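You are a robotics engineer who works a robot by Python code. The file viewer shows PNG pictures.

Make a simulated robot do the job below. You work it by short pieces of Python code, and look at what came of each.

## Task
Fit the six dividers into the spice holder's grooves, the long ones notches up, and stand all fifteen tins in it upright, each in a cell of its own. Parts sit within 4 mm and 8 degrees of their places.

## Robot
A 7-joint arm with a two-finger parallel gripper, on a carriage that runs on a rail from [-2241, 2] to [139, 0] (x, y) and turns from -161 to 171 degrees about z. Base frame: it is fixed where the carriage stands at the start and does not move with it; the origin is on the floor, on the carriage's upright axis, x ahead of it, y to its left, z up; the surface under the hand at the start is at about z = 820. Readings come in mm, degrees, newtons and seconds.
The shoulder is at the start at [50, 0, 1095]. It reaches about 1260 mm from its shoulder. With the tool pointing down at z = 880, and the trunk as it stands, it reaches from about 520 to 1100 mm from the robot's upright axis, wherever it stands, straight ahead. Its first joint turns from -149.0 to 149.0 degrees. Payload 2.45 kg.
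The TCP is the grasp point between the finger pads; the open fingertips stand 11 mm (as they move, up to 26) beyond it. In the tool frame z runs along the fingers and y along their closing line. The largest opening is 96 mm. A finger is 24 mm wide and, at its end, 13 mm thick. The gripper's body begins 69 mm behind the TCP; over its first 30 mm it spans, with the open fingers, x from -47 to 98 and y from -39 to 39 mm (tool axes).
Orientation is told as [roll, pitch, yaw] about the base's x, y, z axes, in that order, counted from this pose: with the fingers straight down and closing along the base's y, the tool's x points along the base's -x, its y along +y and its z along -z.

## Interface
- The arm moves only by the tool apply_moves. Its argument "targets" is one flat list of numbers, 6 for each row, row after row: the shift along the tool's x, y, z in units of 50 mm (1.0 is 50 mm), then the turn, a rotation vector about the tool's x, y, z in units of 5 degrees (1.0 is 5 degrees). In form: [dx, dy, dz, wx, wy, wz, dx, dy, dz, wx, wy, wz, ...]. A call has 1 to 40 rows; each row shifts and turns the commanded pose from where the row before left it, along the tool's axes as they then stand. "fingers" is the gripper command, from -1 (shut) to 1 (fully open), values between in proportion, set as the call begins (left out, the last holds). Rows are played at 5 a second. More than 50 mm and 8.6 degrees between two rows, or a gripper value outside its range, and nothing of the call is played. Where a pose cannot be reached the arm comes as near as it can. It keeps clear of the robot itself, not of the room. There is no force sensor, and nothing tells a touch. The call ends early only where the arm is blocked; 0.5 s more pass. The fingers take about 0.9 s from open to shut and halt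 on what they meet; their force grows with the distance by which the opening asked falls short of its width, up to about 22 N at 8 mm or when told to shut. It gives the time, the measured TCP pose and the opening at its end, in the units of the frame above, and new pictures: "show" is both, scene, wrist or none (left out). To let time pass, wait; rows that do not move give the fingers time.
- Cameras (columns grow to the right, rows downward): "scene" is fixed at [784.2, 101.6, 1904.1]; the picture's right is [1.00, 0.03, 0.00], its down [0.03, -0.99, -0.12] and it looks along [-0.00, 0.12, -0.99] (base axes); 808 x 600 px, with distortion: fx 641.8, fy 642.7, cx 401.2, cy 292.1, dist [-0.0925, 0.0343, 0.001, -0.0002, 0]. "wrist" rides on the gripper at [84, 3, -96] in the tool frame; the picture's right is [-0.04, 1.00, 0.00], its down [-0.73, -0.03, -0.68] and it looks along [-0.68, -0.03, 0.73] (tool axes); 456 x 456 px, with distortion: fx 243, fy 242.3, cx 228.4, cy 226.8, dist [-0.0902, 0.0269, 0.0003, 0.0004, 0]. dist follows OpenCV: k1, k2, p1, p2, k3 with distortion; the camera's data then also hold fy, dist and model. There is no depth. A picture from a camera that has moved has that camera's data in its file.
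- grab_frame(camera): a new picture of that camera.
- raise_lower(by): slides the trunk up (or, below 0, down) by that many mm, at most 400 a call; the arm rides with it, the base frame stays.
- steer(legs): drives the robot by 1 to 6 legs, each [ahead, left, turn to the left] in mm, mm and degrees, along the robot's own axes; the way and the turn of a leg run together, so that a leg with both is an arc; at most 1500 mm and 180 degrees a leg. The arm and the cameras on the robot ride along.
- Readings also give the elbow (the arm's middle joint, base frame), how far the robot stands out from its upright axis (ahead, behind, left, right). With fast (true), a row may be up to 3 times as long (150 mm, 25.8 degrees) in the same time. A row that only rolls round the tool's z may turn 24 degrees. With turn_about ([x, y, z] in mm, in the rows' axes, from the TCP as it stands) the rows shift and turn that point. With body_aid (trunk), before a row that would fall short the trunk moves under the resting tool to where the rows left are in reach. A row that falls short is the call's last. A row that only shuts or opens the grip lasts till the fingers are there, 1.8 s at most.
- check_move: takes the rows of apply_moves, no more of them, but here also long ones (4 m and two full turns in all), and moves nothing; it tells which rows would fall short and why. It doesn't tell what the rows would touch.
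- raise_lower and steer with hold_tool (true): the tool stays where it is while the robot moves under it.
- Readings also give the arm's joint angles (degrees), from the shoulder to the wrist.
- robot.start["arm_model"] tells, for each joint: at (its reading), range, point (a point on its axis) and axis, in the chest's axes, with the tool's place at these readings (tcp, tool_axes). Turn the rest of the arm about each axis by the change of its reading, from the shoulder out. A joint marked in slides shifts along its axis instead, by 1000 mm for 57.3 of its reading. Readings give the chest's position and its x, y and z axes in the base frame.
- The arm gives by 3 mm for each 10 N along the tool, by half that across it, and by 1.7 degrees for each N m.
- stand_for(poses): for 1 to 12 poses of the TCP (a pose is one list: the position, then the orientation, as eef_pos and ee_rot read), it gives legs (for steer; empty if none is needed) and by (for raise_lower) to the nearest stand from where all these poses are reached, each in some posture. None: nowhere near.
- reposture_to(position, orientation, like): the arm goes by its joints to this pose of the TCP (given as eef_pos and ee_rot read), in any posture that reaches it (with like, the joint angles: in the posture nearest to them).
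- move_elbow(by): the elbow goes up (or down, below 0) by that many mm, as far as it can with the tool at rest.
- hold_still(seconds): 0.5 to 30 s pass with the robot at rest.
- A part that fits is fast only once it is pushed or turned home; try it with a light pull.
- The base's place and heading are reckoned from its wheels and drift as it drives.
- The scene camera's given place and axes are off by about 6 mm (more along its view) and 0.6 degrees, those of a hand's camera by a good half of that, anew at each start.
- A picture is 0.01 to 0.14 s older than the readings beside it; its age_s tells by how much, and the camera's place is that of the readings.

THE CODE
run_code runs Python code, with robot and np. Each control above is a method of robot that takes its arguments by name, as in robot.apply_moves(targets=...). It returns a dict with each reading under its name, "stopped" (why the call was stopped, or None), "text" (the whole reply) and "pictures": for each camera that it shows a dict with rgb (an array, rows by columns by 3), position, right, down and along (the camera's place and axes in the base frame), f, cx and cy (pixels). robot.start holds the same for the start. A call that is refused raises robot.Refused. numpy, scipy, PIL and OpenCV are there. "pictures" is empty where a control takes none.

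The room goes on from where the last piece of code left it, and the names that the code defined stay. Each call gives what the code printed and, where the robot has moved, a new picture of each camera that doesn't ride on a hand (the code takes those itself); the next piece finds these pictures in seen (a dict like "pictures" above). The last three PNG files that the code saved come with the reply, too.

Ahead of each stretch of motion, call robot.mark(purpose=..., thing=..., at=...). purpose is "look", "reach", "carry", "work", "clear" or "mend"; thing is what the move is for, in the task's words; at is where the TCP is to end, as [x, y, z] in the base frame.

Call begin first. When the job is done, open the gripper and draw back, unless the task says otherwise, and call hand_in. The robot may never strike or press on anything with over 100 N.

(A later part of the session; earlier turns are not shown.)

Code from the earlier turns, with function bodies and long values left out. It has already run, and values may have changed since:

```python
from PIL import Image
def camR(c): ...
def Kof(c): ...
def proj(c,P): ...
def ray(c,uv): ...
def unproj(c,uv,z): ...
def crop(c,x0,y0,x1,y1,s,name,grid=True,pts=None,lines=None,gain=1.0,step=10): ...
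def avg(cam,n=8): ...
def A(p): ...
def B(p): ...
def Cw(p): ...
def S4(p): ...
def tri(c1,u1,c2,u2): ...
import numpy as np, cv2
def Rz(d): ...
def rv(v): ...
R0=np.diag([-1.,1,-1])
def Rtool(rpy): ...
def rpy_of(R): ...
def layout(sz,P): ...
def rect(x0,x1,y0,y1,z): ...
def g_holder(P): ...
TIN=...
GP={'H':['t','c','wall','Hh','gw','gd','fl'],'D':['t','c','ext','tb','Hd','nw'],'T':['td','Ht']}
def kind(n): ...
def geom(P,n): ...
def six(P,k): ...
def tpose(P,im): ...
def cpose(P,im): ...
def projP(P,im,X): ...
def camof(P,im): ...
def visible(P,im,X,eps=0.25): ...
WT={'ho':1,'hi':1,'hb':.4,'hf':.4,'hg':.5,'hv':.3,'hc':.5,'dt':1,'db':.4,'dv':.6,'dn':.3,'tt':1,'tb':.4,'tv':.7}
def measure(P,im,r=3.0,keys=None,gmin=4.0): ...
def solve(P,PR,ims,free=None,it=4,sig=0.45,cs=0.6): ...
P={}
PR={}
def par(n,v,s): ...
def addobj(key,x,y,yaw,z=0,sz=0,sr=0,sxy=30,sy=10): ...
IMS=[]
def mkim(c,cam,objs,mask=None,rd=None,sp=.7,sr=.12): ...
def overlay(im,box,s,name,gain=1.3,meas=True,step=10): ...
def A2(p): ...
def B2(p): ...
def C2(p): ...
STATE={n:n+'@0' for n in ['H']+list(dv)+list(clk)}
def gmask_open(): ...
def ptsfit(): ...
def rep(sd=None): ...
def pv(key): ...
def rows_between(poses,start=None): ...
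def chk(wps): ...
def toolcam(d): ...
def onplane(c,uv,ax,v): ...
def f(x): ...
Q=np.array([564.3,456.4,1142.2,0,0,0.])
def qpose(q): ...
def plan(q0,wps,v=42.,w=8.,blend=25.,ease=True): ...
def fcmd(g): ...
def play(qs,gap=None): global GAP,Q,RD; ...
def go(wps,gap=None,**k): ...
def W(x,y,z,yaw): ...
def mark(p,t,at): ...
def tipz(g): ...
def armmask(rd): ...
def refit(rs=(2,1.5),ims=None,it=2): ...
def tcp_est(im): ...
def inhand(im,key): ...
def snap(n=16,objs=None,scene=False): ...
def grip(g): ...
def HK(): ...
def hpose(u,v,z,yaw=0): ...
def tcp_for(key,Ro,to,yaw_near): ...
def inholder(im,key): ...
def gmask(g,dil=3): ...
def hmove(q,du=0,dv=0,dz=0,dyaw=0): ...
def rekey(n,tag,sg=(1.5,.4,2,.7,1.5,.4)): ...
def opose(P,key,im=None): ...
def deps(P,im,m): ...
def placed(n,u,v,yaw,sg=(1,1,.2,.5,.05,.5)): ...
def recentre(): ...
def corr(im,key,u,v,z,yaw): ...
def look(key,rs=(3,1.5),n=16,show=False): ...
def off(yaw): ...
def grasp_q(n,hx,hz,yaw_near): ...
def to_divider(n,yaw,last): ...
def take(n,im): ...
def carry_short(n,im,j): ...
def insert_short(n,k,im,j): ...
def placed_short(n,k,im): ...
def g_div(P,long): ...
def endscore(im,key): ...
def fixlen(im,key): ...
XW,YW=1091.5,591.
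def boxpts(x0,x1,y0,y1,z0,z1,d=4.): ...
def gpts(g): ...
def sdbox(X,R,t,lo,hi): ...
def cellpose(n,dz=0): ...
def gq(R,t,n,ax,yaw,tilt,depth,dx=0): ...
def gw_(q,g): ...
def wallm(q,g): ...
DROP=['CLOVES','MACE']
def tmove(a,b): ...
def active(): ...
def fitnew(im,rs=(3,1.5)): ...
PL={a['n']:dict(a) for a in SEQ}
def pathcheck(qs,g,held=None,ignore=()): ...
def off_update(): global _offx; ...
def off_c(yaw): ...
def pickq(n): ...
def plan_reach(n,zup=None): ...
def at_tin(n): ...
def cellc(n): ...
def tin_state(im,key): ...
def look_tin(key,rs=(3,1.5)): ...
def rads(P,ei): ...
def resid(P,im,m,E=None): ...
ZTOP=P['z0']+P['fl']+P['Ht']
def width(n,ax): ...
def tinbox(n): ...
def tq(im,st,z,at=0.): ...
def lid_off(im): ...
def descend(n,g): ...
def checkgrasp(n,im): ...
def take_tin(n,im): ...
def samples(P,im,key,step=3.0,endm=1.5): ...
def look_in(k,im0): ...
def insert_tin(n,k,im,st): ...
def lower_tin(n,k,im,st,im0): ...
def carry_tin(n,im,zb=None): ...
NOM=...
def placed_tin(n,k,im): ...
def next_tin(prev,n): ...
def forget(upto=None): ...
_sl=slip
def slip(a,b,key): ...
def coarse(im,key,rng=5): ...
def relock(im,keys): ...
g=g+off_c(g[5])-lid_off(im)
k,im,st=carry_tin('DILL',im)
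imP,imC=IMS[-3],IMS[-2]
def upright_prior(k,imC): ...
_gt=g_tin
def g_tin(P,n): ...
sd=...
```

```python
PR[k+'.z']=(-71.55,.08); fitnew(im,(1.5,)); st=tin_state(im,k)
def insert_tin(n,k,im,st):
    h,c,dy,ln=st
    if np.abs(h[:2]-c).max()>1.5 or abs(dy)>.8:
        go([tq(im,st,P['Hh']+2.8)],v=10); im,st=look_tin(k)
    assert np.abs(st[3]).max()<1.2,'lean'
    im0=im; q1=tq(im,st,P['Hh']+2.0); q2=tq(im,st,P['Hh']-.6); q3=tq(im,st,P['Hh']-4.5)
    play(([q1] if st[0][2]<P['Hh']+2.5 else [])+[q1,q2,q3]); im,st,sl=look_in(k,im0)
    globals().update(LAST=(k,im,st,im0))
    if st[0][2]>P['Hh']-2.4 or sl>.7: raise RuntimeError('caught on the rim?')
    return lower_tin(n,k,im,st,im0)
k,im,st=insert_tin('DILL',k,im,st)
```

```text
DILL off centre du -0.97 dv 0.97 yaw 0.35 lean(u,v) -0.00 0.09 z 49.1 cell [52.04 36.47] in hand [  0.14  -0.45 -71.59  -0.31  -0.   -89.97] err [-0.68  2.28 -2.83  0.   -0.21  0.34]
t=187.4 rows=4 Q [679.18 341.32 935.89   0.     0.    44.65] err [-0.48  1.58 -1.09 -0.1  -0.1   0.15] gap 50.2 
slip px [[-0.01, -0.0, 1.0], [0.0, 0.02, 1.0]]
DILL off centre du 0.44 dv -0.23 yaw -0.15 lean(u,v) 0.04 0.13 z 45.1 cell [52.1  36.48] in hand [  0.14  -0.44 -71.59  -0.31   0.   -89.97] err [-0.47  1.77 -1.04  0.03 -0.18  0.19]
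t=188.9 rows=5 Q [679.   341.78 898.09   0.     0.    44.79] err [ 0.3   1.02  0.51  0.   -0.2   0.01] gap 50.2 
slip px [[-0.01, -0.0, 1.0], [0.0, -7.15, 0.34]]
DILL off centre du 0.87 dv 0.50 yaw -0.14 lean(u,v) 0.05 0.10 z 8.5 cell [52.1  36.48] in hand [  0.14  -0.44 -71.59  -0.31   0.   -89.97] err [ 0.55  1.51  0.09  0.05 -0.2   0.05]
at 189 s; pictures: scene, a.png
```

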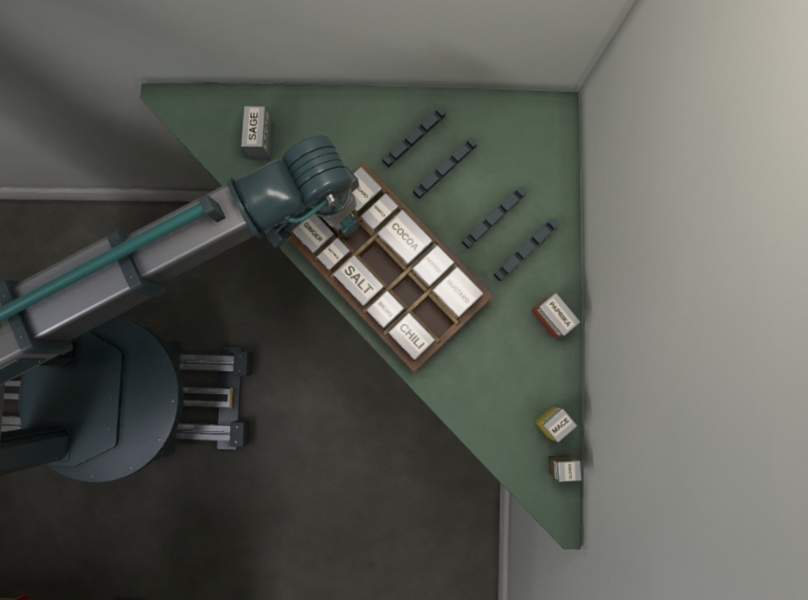

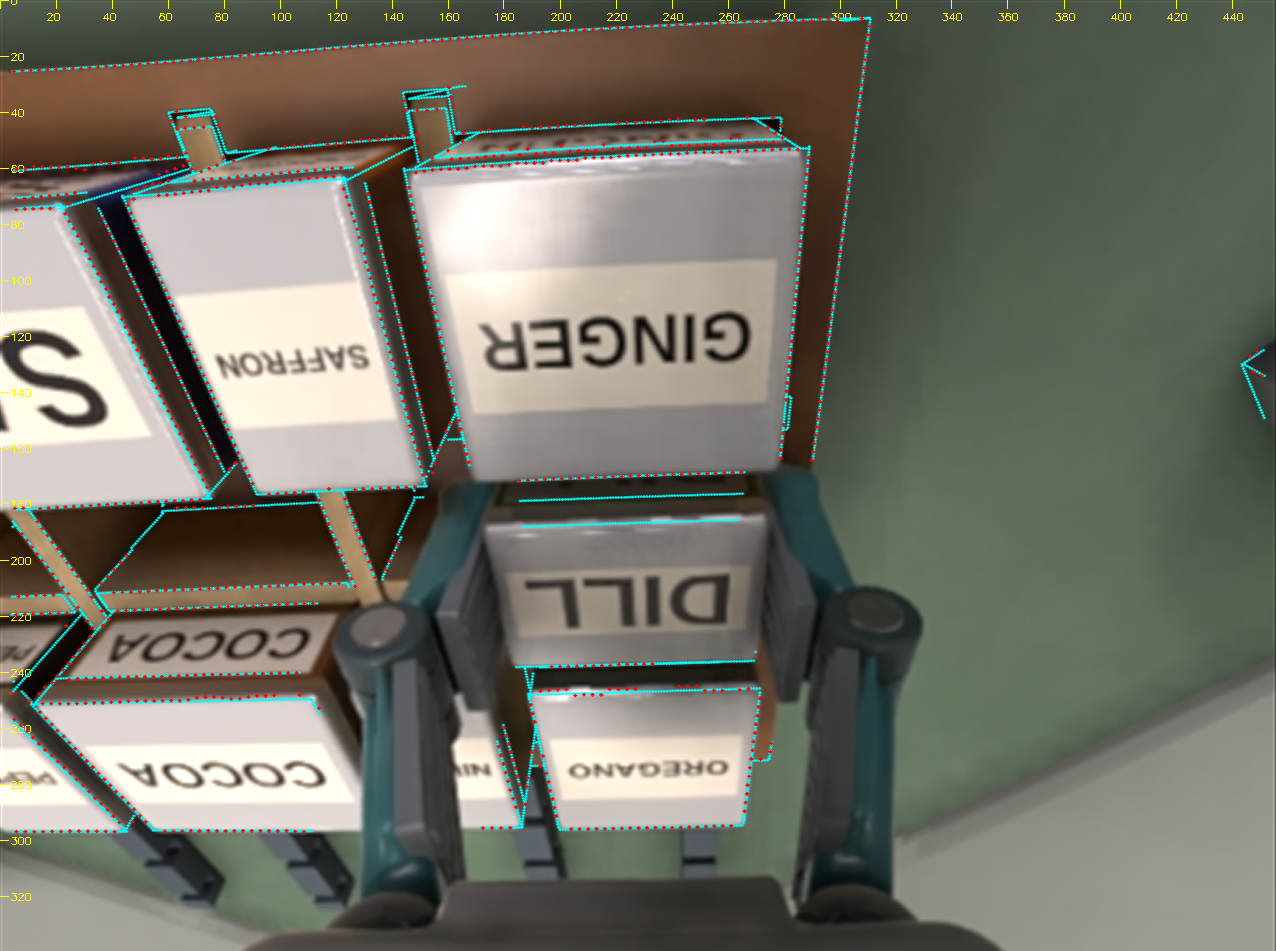

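```python
def carry_tin(n,im,zb=None):
    a=PL[n]; nm=n.lower()+' tin'; mark('reach',nm,Q); r=grip(0); w=width(n,a['ax']); assert w-4.5<r['finger_gap']<w+2, 'grip width'
    hpre=inhand(im,STATE[n]); k=take_tin(n,im); c,_=cellc(n); off_update()
    imc=snap(8); imc['contact']=1; fitnew(imc,(4,1.5)); upright_prior(k,imc); PR[k+'.z']=(hpre[2],.2); fitnew(imc,(1.5,))
    print('before',hpre,'held',pv(k))
    yo=(a['py']+45+pv(k)[5]); yo=round(yo/180)*180
    Ro,to=hpose(c[0],c[1],P['Hh']+5.5,yo); hov=tcp_for(k,Ro,to,a['py']); assert abs(hov[5]-a['py'])<3,hov
    hov[3]=0; hov[4]=Q[4]; hov[:3]=to-Rtool(hov[3:])@R0@pv(k)[:3]; hov-=off_c(hov[5])
    mark('carry',nm,hov-[0,0,31 if n in DROP else 45,0,0,0])
    zc=hov[2]-(P['z0']+P['Hh']+5.5)+(zb or ZTOP+17)
    up=Q.copy(); up[2]=zc; ov=hov.copy(); ov[2]=zc; wps=[up,ov,hov]
    wm=wallm(Q+off_c(Q[5]),w)
    if wm<14:
        X=gw_(Q,w); up[0 if XW-X[:,0].max()<YW-X[:,1].max() else 1]-=6
    qs=plan(Q,wps,v=38,blend=[14,11]); pc=pathcheck(qs,[w],held=n); print(pc)
    assert min(pc.values())>3.5,pc
    play(qs); im=snap(12); sl=slip(imc,im,k); print('slip since grip',sl.round(2).tolist())
    if np.abs(sl[0,:2]).max()>.35 or (sl[1,2]>.9 and np.abs(sl[1,:2]).max()>.6):
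        print('SLIPPED'); imc['meas']=[m for m in imc['meas'] if m['key']!=k]
        for s in ('rx','ry','z'): PR[k+'.'+s]=(PR[k+'.'+s][0],.8)
    fitnew(im,(5,3,1.5)); st=tin_state(im,k); overlay(im,(0,0,456,340),2.8,'a.png',gain=1.1,step=20)
    Image.fromarray(np.hstack([overlay(x,(140,95,310,260),4.5,None,gain=1.5) for x in (imc,im)])).save('b.png')
    return k,im,st
placed_tin('DILL',k,im)
im,g=next_tin('DILL','SAGE'); assert g is None; checkgrasp('SAGE',im)
k,im,st=carry_tin('SAGE',im)
```

```text
one call 86 {'wall': 40.1, 'SAFFRON': 12.3, 'CUMIN': 14.2, 'SAGE': 7.7}
t=189.9 rows=1 Q [679.   341.78 898.09   0.     0.    44.79] err [-1.1   0.22 -1.99  0.   -0.2   0.01] gap 85.9 
t=192.4 rows=10 Q [537.87 484.79 886.97   0.     0.    -0.25] err [-0.27  0.01  0.73 -0.2  -0.2   0.15] gap 85.9 
SAGE in hand [ -1.73   1.57 -68.94   0.19  -0.17  89.66] err [ 0.85  0.82  0.11 -0.17 -0.19  0.06]
t=193.6 rows=1 Q [537.87 484.79 886.97   0.     0.    -0.25] err [-0.37 -0.19  0.83  0.2  -0.2   0.15] gap 70.2 
upright pitch 0.19
before [ -1.73   1.57 -68.94   0.19  -0.17  89.66] held [ -1.47  -0.47 -69.     0.19   0.28  90.03]
{'wall': 48.5, 'holder': 5.3, 'SAFFRON': 10.6, 'CUMIN': 10.7, 'SALT': 7.4, 'COCOA': 7.8, 'THYME': 10.9, 'PEPPER': 11.1}
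t=196.9 rows=14 Q [754.71 268.74 940.47   0.     0.    44.98] err [ 1.39  1.66 -0.87  0.   -0.4   0.02] gap 70.2 
slip since grip [[0.01, 0.03, 1.0], [0.0, 0.04, 0.99]]
SAGE off centre du -0.65 dv 1.60 yaw 0.29 lean(u,v) -0.40 -0.12 z 52.0 cell [71.53 36.59] in hand [ -1.52  -0.54 -69.02   0.2    0.35  90.03] err [ 0.18  2.84 -1.32 -0.05 -0.32  0.29]
at 197 s; pictures: scene, c.png, a.png, b.png
```

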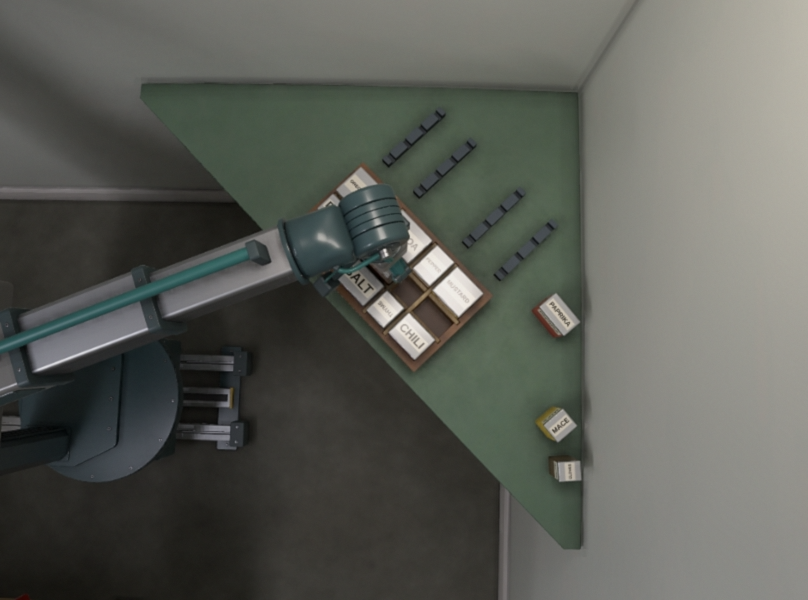

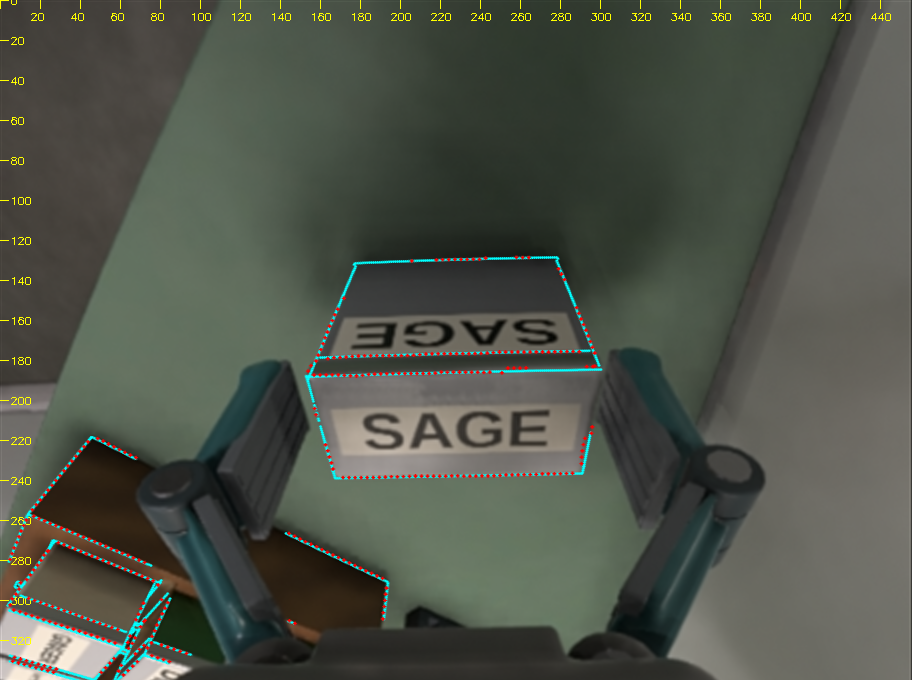

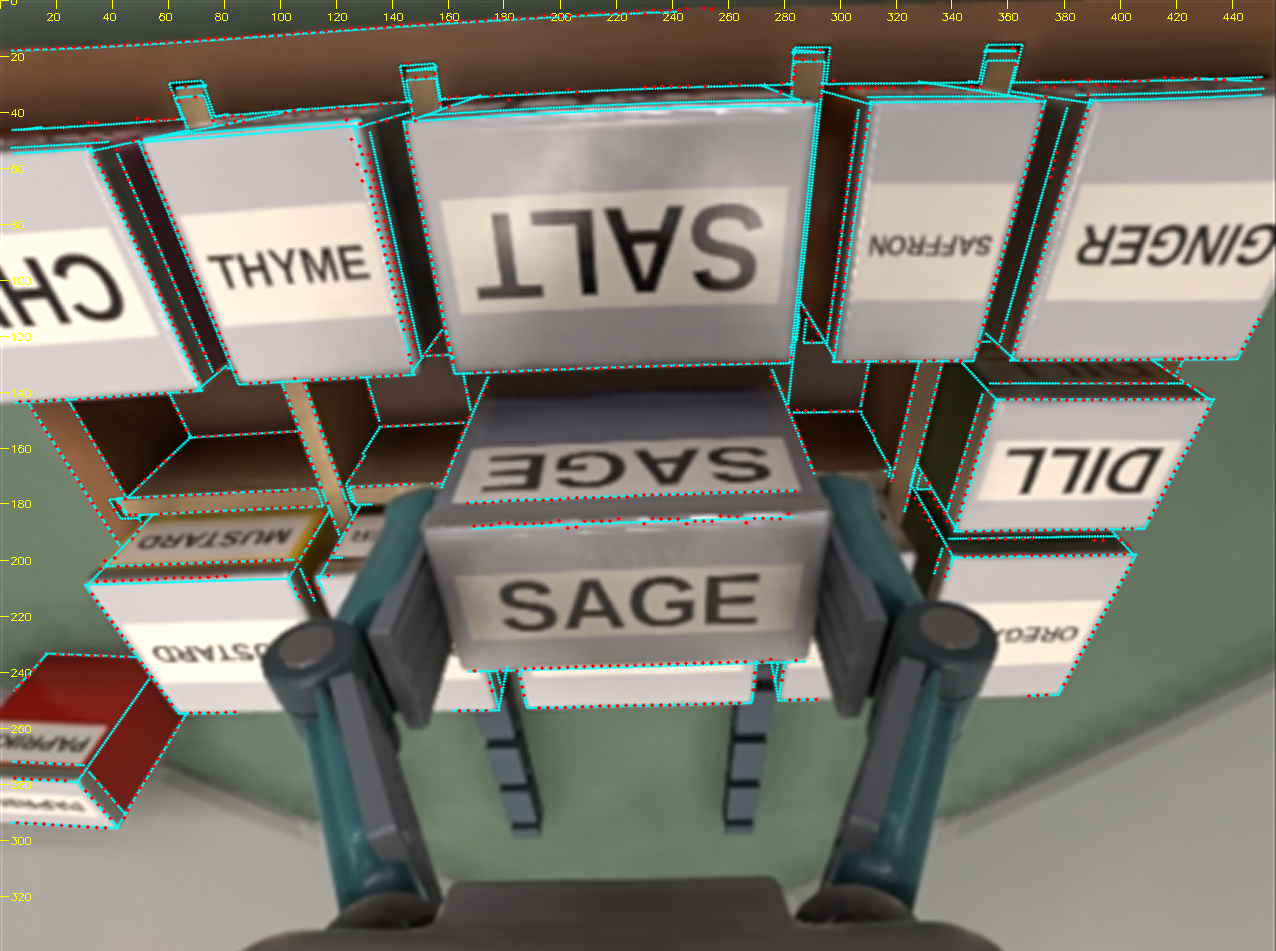

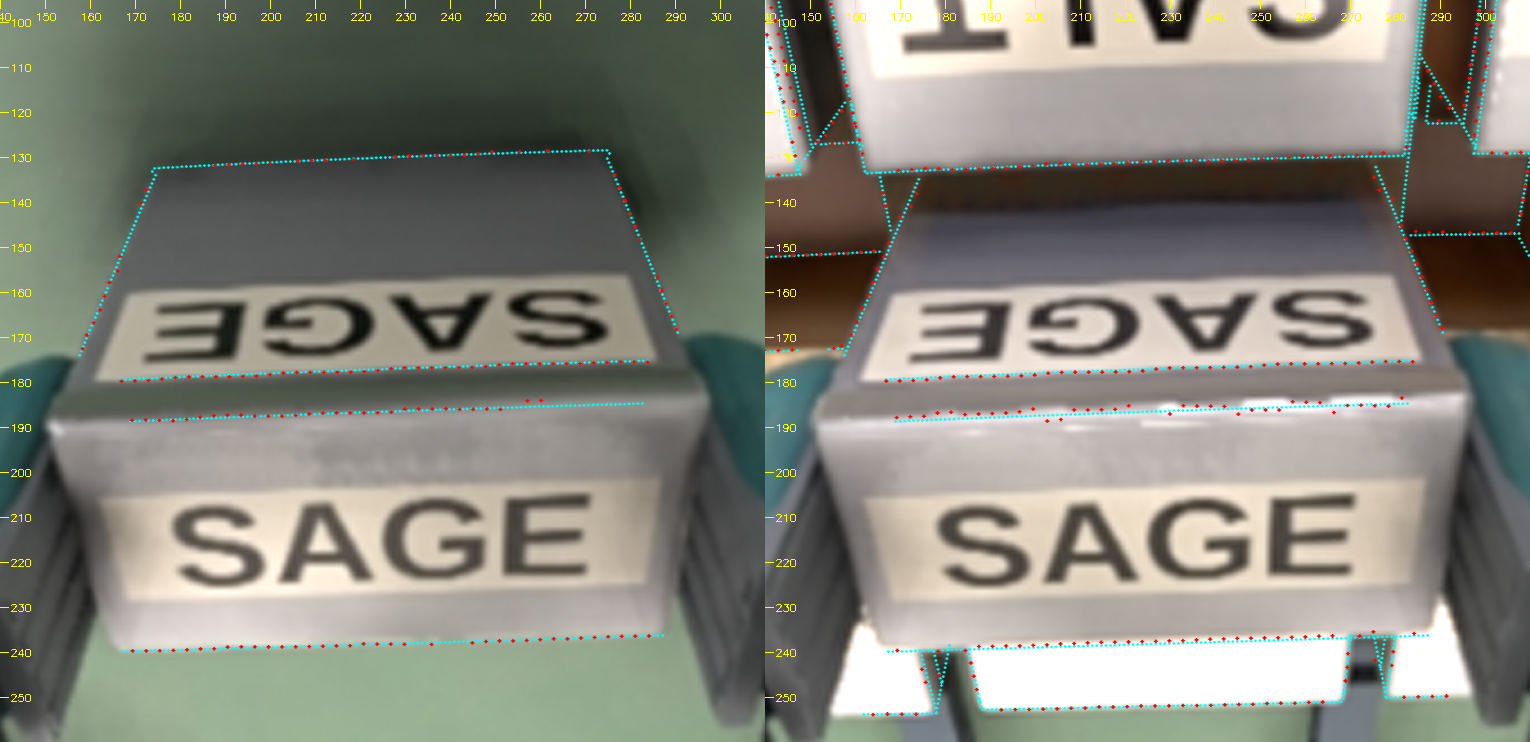

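```python
k,im,st=insert_tin('SAGE',k,im,st)
```

```text
t=197.6 rows=1 Q [754.04 267.15 939.12   0.     0.    44.69] err [ 0.76  2.45 -1.12 -0.1  -0.3   0.21] gap 70.2 
SAGE off centre du 0.14 dv -0.26 yaw -0.22 lean(u,v) -0.41 -0.17 z 50.4 cell [71.47 36.62] in hand [ -1.55  -0.61 -69.04   0.22   0.4   90.03] err [ 0.14  2.47 -1.51 -0.01 -0.39  0.08]
t=198.6 rows=3 Q [754.13 267.43 932.03   0.     0.    44.91] err [-0.23  0.07 -1.63  0.   -0.3   0.29] gap 70.2 
slip px [[0.01, 0.0, 1.0], [0.0, 0.01, 1.0]]
SAGE off centre du 1.00 dv -0.32 yaw 0.14 lean(u,v) -0.41 -0.17 z 43.8 cell [71.58 36.64] in hand [ -1.55  -0.6  -69.05   0.22   0.4   90.03] err [ 0.59  1.53 -1.09 -0.01 -0.39  0.22]
t=199.8 rows=4 Q [753.77 268.32 895.6    0.     0.    44.77] err [-0.67  0.68  0.7   0.   -0.3   0.43] gap 70.2 
slip px [[-0.01, 0.02, 1.0], [0.0, 9.98, 0.32]]
SAGE off centre du -0.60 dv 1.41 yaw 0.13 lean(u,v) -0.33 -0.02 z 8.8 cell [71.58 36.58] in hand [ -1.55  -0.6  -69.05   0.22   0.4   90.03] err [ 1.22  3.05  0.42  0.06 -0.24  0.35]
at 200 s; pictures: scene, a.png
```

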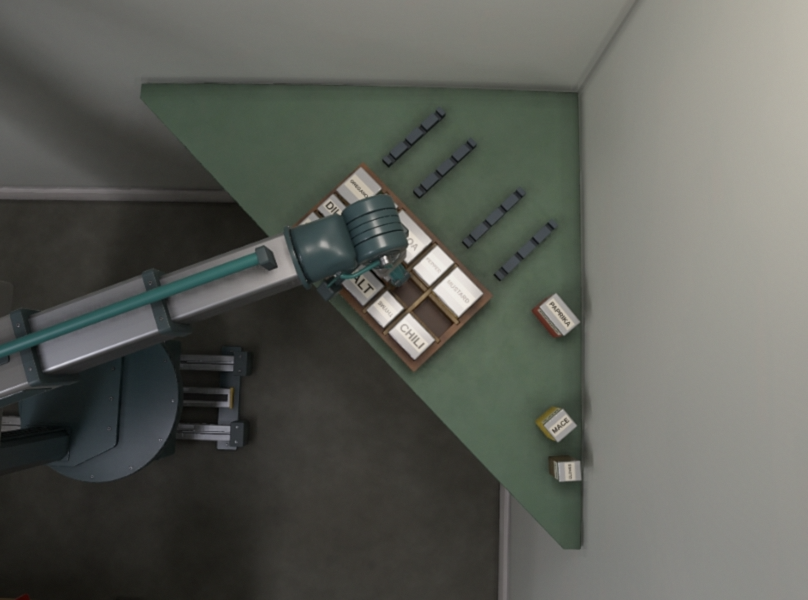

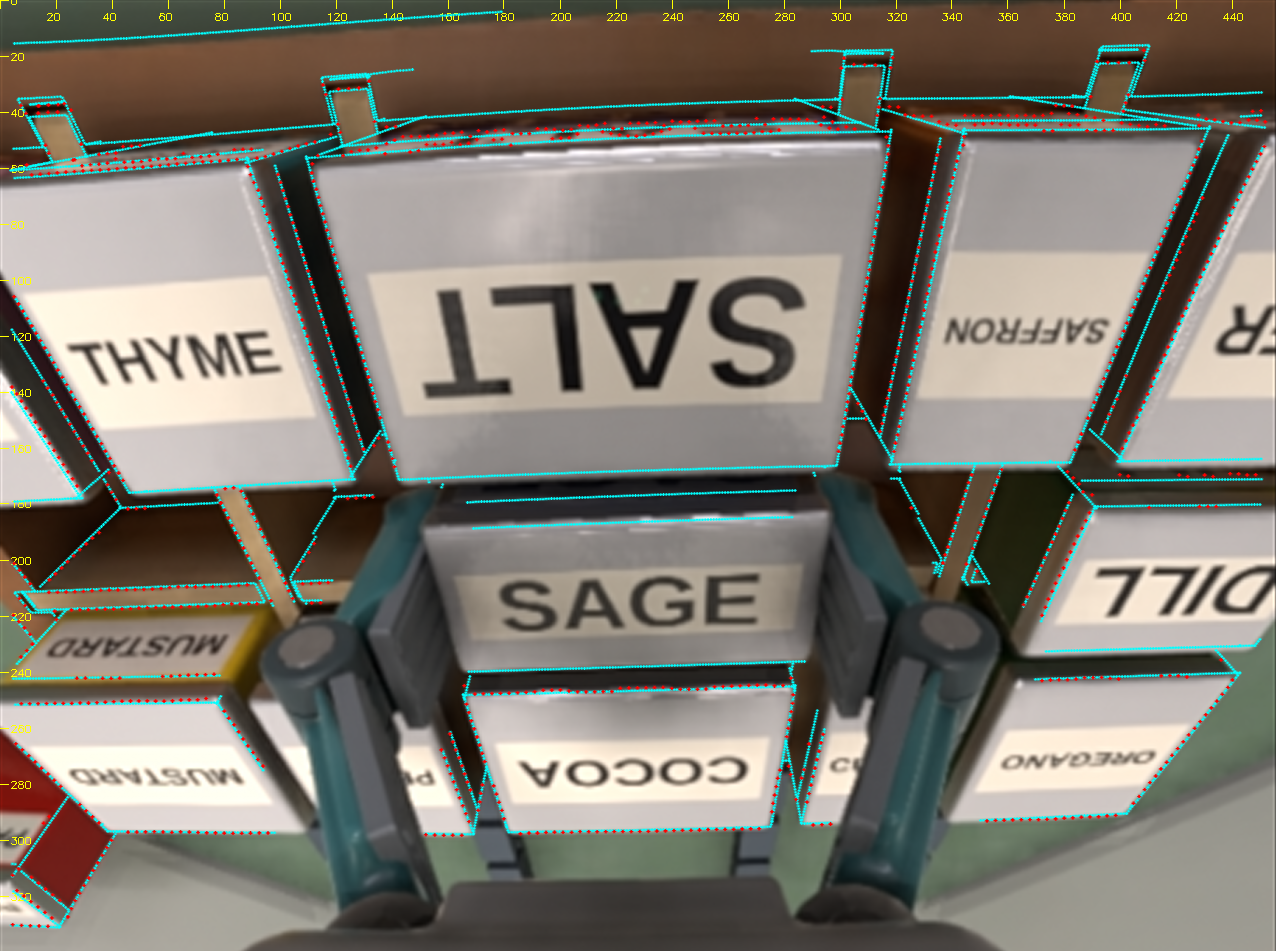

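```python
def prefit(im,rs=(7,4)):
    "camera pose only, from the holder and the dividers"
    keys=[o for o in im['objs'] if o.split('@')[0] not in TIN]
    for r in rs:
        measure(P,im,r,keys=keys); solve(P,PR,[im],free=lambda n:n.startswith(im['id']+'.'),it=3,cs=r/2.5)
prefit(im); fitnew(im,(2.5,1.5)); st=tin_state(im,k); print(six(P,im['id']))
for d in NOM: print(d,pv(d+'@in')-NOM[d])
overlay(im,(0,0,456,340),2.8,'a.png',gain=1.1,step=20)
placed_tin('SAGE',k,im)
im,g=next_tin('SAGE','PAPRIKA')
```

```text
SAGE off centre du -0.66 dv 0.41 yaw 0.20 lean(u,v) -0.37 -0.12 z 8.9 cell [71.53 36.67] in hand [ -1.55  -0.6  -69.04   0.22   0.4   90.03] err [ 0.37  2.39  0.49  0.02 -0.34  0.43]
[-1.15 -0.81 -1.71  0.   -0.   -0.  ]
L1 [ 0.05 -0.2  -0.08  0.14  0.01  0.01]
L2 [-0.06 -0.31 -0.13  0.38 -0.02 -0.  ]
SA [-0.   -0.18 -0.01  0.17  0.01 -0.04]
SB [ 0.23 -0.35 -0.07  0.14 -0.03 -0.04]
SC [-0.01 -0.25 -0.07 -0.12 -0.01 -0.02]
SD [ 0.34 -0.09 -0.08 -0.06 -0.03 -0.03]
one call 81 {'wall': 8.8, 'SAFFRON': 14.3, 'SALT': 14.6, 'SAGE': 4.4, 'COCOA': 12.8, 'THYME': 13.8, 'PEPPER': 12.6, 'CUMIN': 12.2, 'PAPRIKA': 8.5}
t=200.5 rows=1 Q [753.77 268.32 895.6    0.     0.    44.77] err [-0.87  1.48 -0.7   0.1  -0.2  -0.17] gap 80.2 
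t=203.3 rows=11 Q [1029.15  185.82  919.79    0.    -12.     41.33] err [ 2.35  1.38 -1.19  0.3   0.   -0.03] gap 80.2 
PAPRIKA in hand [ -13.71   -4.92 -100.32  -12.14   -0.38  -90.32] err [ 1.02  2.73 -0.69  0.31 -0.14 -0.01]
stands out 1077.0 323.0 model 1077.7 240.5 wall margin at grip 8.688287728339674
at 203 s; pictures: scene, a.png, c.png
```

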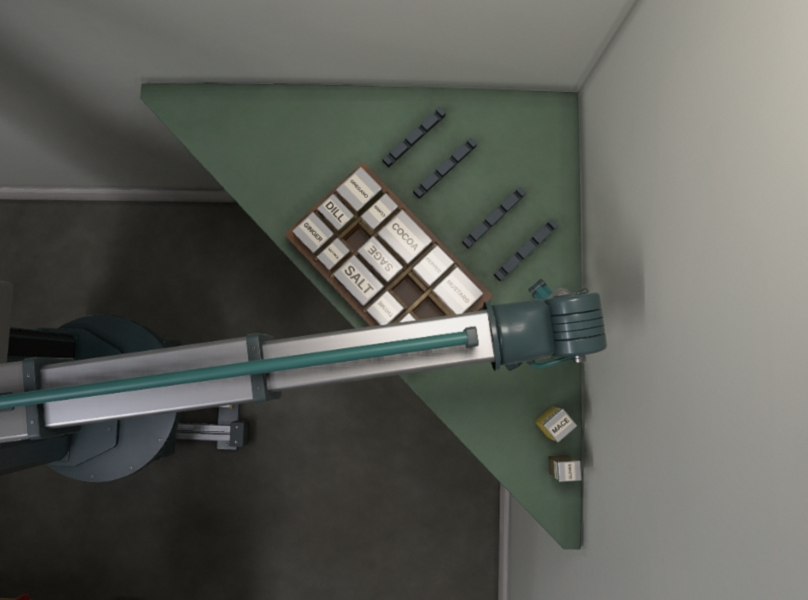

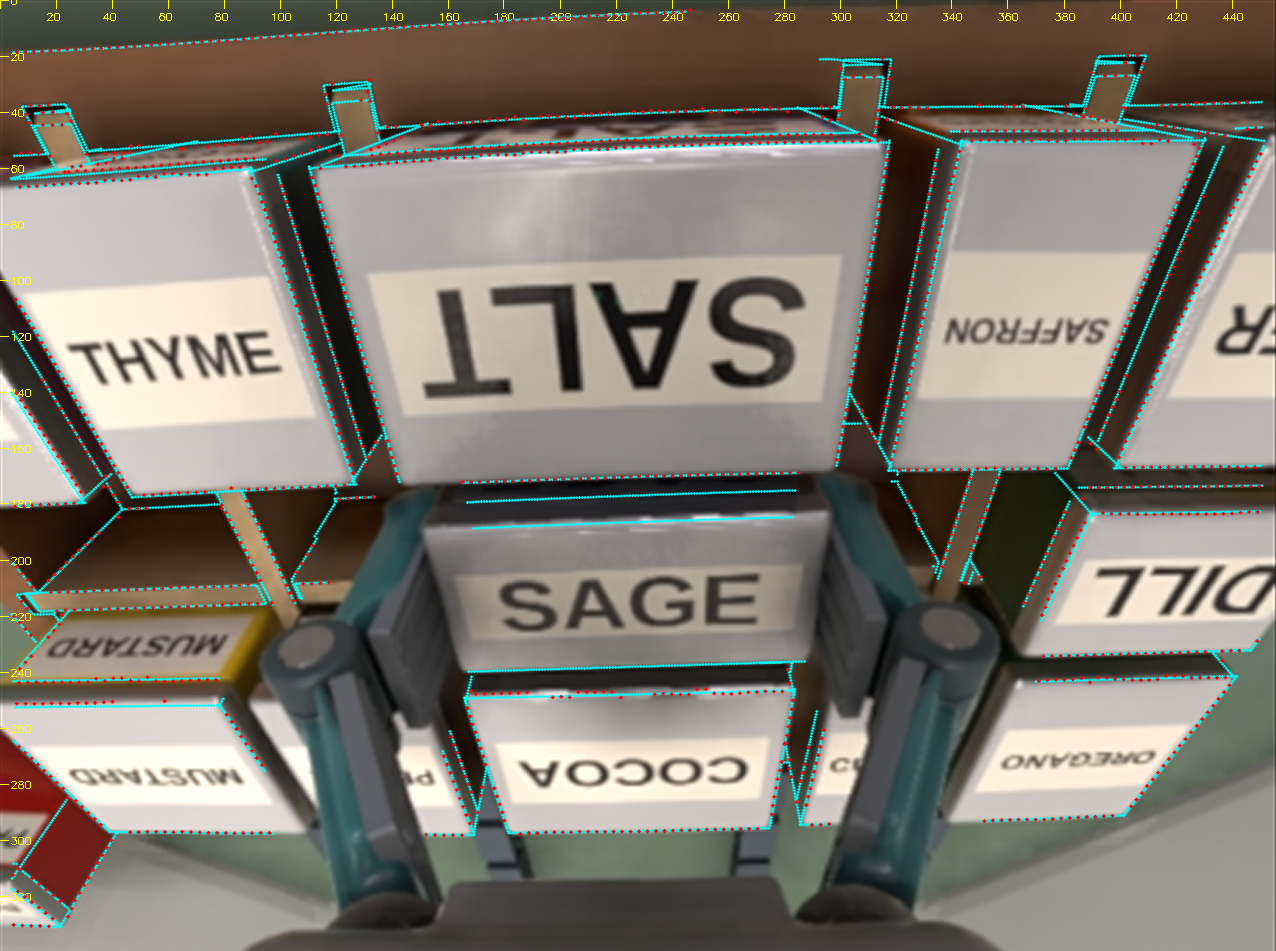

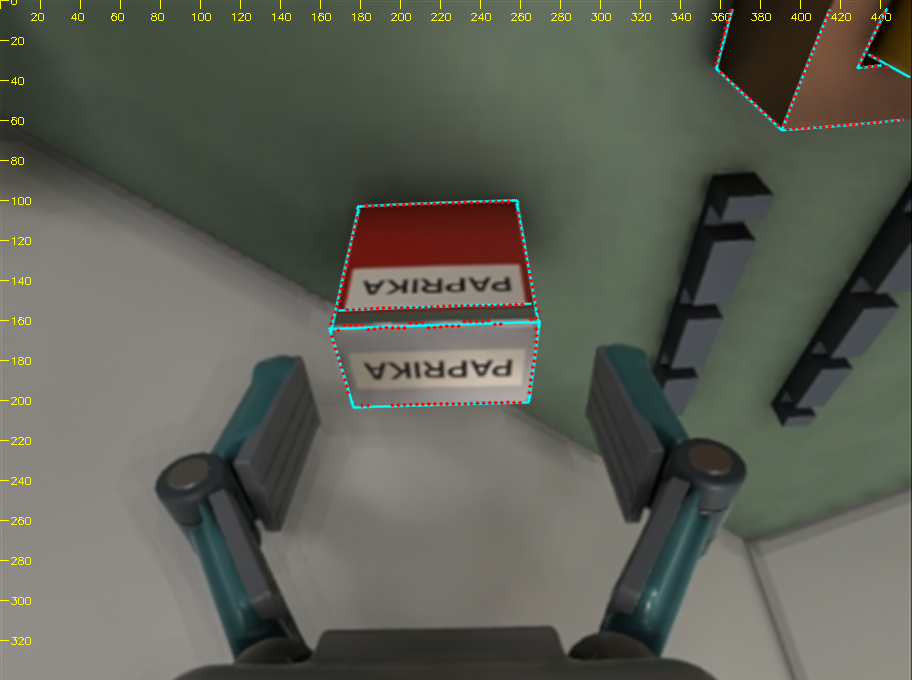

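```python
_fn=fitnew
def fitnew(im,rs=(3,1.5)):
    if not im['meas'] and np.linalg.norm(im['pt'][:2]-pv('H@0')[:2])<150: prefit(im)
    return _fn(im,rs)
im=descend('PAPRIKA',g); checkgrasp('PAPRIKA',im); print(RD['stands out'])
k,im,st=carry_tin('PAPRIKA',im)
```

```text
t=204.4 rows=3 Q [1034.55  184.78  891.18    0.    -12.     40.99] err [2.25 0.72 1.22 0.3  0.   0.31] gap 80.2 
PAPRIKA in hand [-11.5   -0.12 -72.8  -12.09  -0.42 -90.62] err [ 1.58  2.71  0.53  0.28 -0.09  0.3 ]
[1083.0, 2451.0, 323.0, 218.0]
t=205.5 rows=1 Q [1034.55  184.78  891.18    0.    -12.     40.99] err [ 2.75  2.22 -0.18  0.2   0.   -0.09] gap 60.0 
upright pitch 12.12
before [-11.5   -0.12 -72.8  -12.09  -0.42 -90.62] held [-10.95  -0.56 -72.64 -12.13  -0.09 -90.03]
{'wall': 15.3, 'MUSTARD': 7.5, 'holder': 5.4, 'PEPPER': 11.2, 'CHILI': 7.6, 'THYME': 11.0}
t=208.2 rows=11 Q [835.46 178.65 944.8    0.   -12.    45.04] err [ 0.44  1.45  1.2   0.3   0.1  -0.04] gap 60.0 
slip since grip [[0.0, -0.02, 0.99], [0.0, -0.1, 0.99]]
PAPRIKA off centre du -0.35 dv -0.44 yaw -0.09 lean(u,v) 0.26 0.00 z 54.4 cell [61.67 35.73] in hand [-11.01  -0.58 -72.52 -12.12  -0.13 -90.04] err [-0.21  1.21  0.93  0.38 -0.12 -0.14]
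at 208 s; pictures: scene, c.png, a.png, b.png
```

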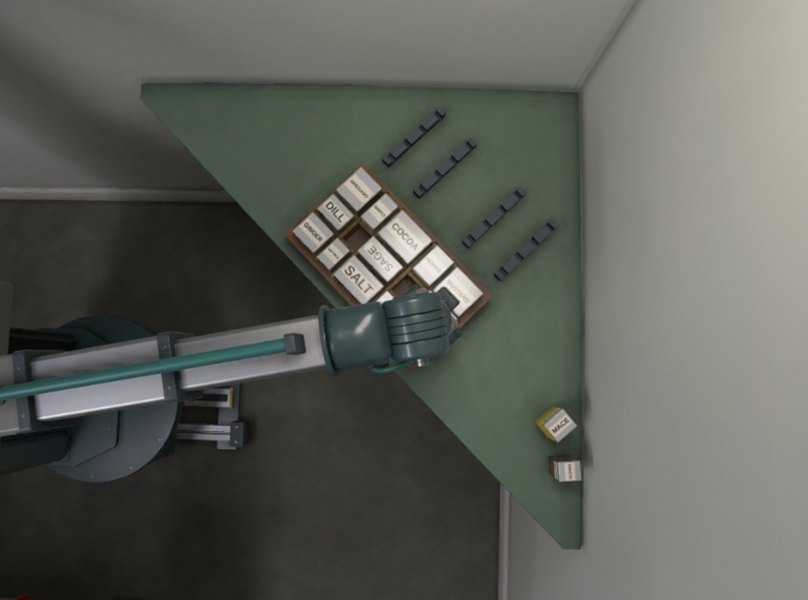

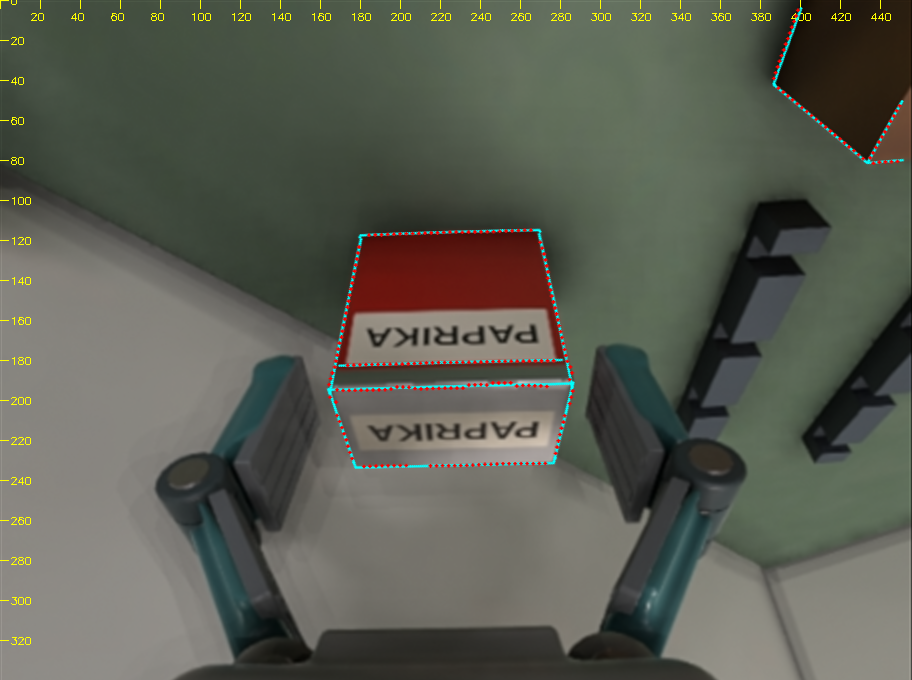

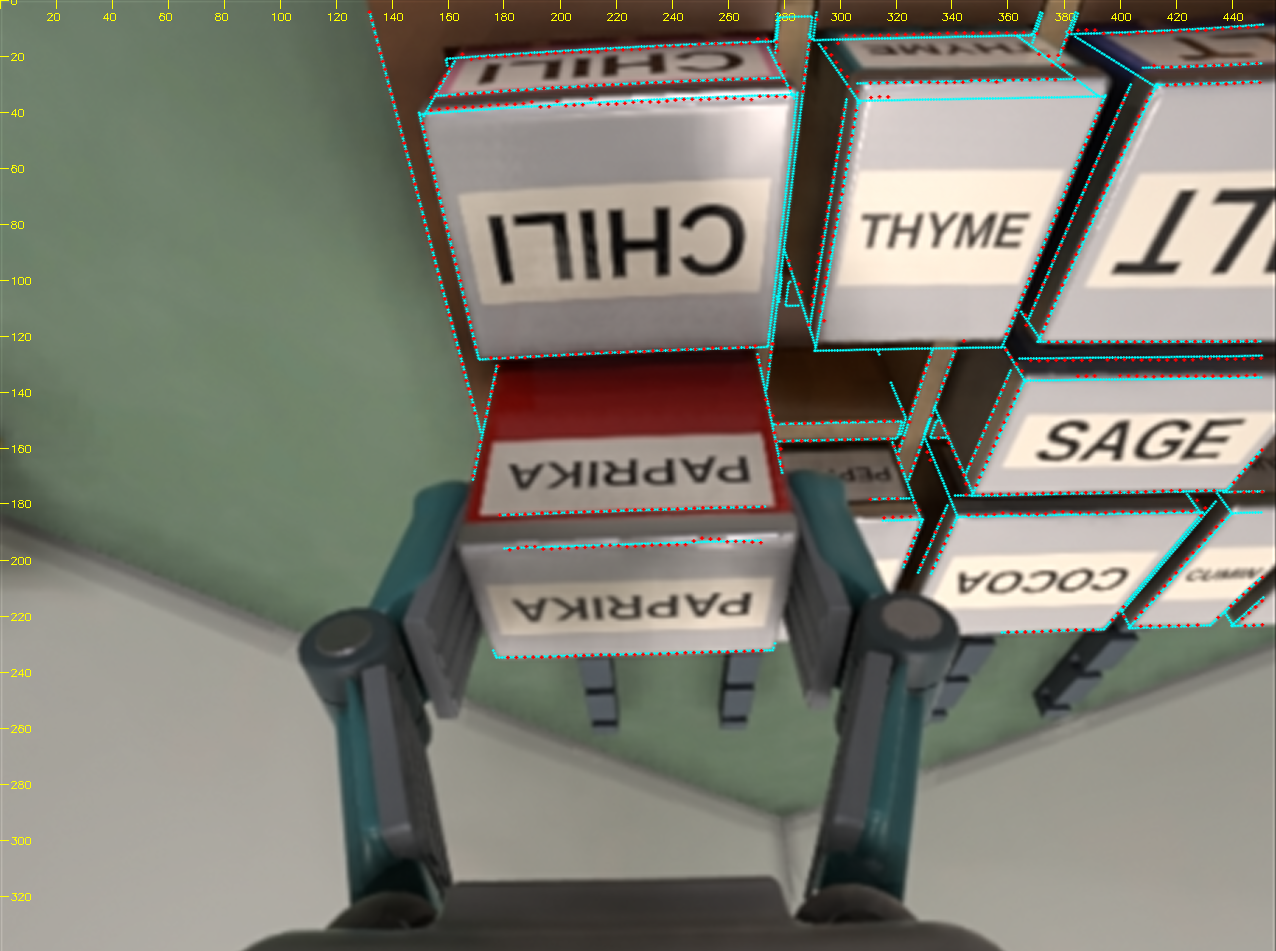

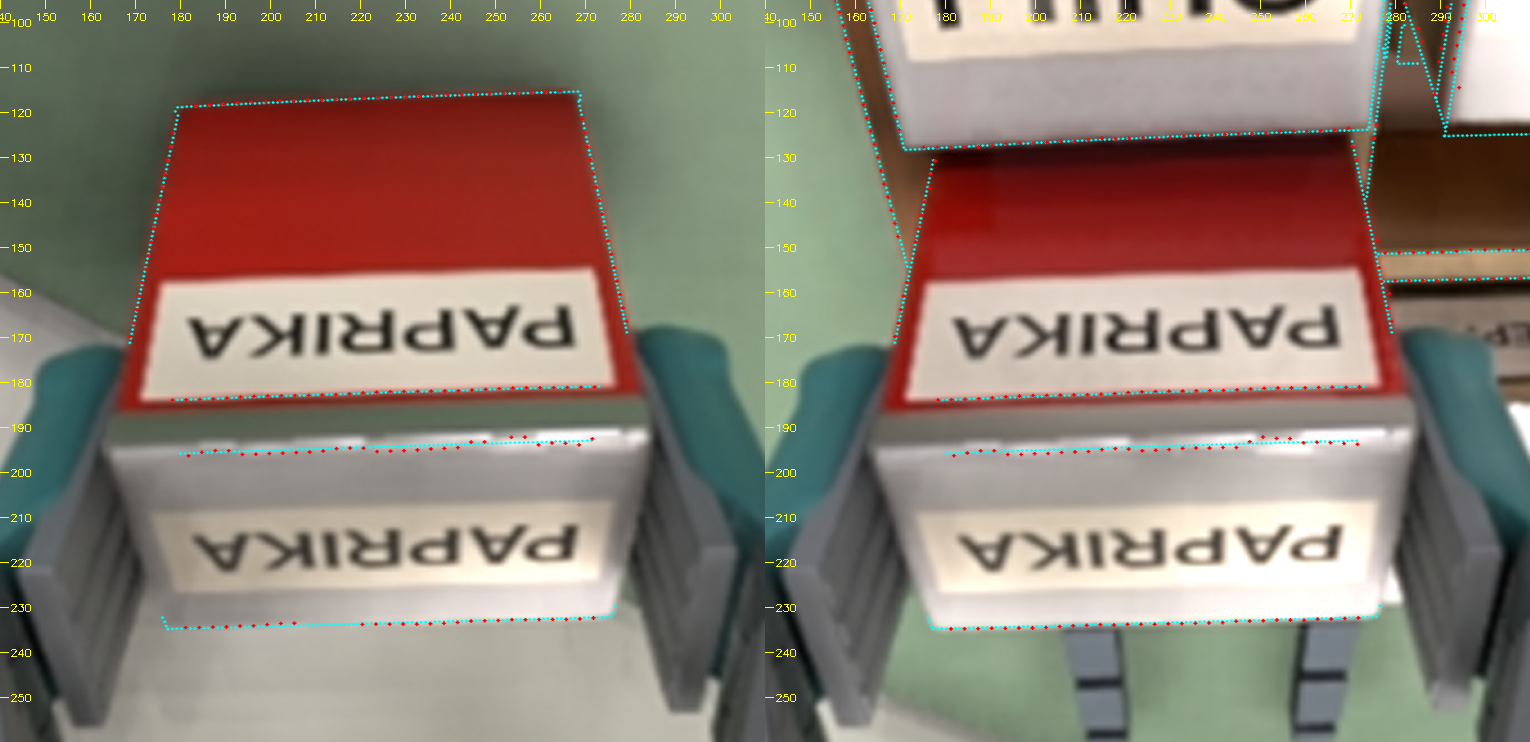

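```python
def reset_in():
    for n_ in PR:
        if '@in.' in n_: P[n_]=PR[n_][0]
def campose_search(im,rng=3.5):
    reset_in(); ids=[im['id']+'.%d'%i for i in range(6)]
    for n_ in ids: P[n_]=0.
    X=[];N=[];Wt=[]
    for key in im['objs']:
        if '@hand' in key: continue
        s=samples(P,im,key,3.0)
        if s is None: continue
        n=key.split('@')[0]; E=geom(P,n)[0]; R,t=opose(P,key,im); x=E[s['ei'],0]+(E[s['ei'],1]-E[s['ei'],0])*s['s'][:,None]
        if n in TIN: x=x+s['dl']*rads(P,s['ei'])
        X.append(x@R.T+t); N.append(np.c_[-s['tg'][:,1],s['tg'][:,0]]); Wt.append(np.array([WT[t_] for t_ in s['T']])*(s['w0']>0)*(.6 if n in TIN else 1))
    X=np.vstack(X); N=np.vstack(N); Wt=np.hstack(Wt); g=cv2.GaussianBlur(im['rgb'],(0,0),.8); f=lambda p:cv2.remap(g,p[None,:,0].astype(np.float32),p[None,:,1].astype(np.float32),cv2.INTER_LINEAR)[0]
    res=[]; Rh=Rz(P['H@0.yaw']); gr=np.arange(-rng,rng+.1,.5)
    for du in gr:
        for dv in gr:
            for dz in gr:
                d=Rh@[du,dv,dz]; uv=projP(P,im,X-d); res.append((np.average(np.sqrt(np.linalg.norm(f(uv+N)-f(uv-N),axis=1)),weights=Wt),du,dv,dz))
    res.sort(reverse=True); print(np.round(res[:4],2).tolist()); d=Rh@res[0][1:]
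    for i in range(3): P[ids[i]]=d[i]
print('before',six(P,im['id']))
campose_search(im); im['meas']=[]; _fn(im,(2,1.5)); st=tin_state(im,k); print(six(P,im['id']))
for d in NOM: print(d,pv(d+'@in')-NOM[d])
overlay(im,(120,0,456,240),4,'a.png',gain=1.3,step=20); crop(im['rgb'],120,0,456,240,4,'b.png',gain=1.6,step=20);
```

```text
before [-1.11 -1.97 -0.87  0.03 -0.09 -0.03]
[[7.54, 0.5, 0.0, -1.5], [7.52, 1.0, -1.5, -0.5], [7.51, 0.5, -0.5, -1.5], [7.51, 0.5, 0.0, -2.0]]
PAPRIKA off centre du -0.43 dv 0.92 yaw -0.01 lean(u,v) 0.23 0.10 z 53.8 cell [61.56 36.59] in hand [-11.01  -0.57 -72.52 -12.12  -0.12 -90.04] err [ 1.16  2.66  0.35  0.35 -0.02 -0.05]
[ 0.26 -0.51 -1.45 -0.07 -0.05  0.05]
L1 [ 0.04 -0.14 -0.06  0.1   0.01  0.01]
L2 [-0.01 -0.28 -0.13  0.37 -0.01 -0.01]
SA [-0.   -0.13 -0.01  0.12  0.01 -0.03]
SB [ 0.16 -0.24 -0.05  0.1  -0.02 -0.03]
SC [ 0.26 -0.18 -0.14  0.17  0.01 -0.07]
SD [ 0.35 -0.07 -0.08  0.04 -0.02 -0.02]
at 208 s; pictures: a.png, b.png
```

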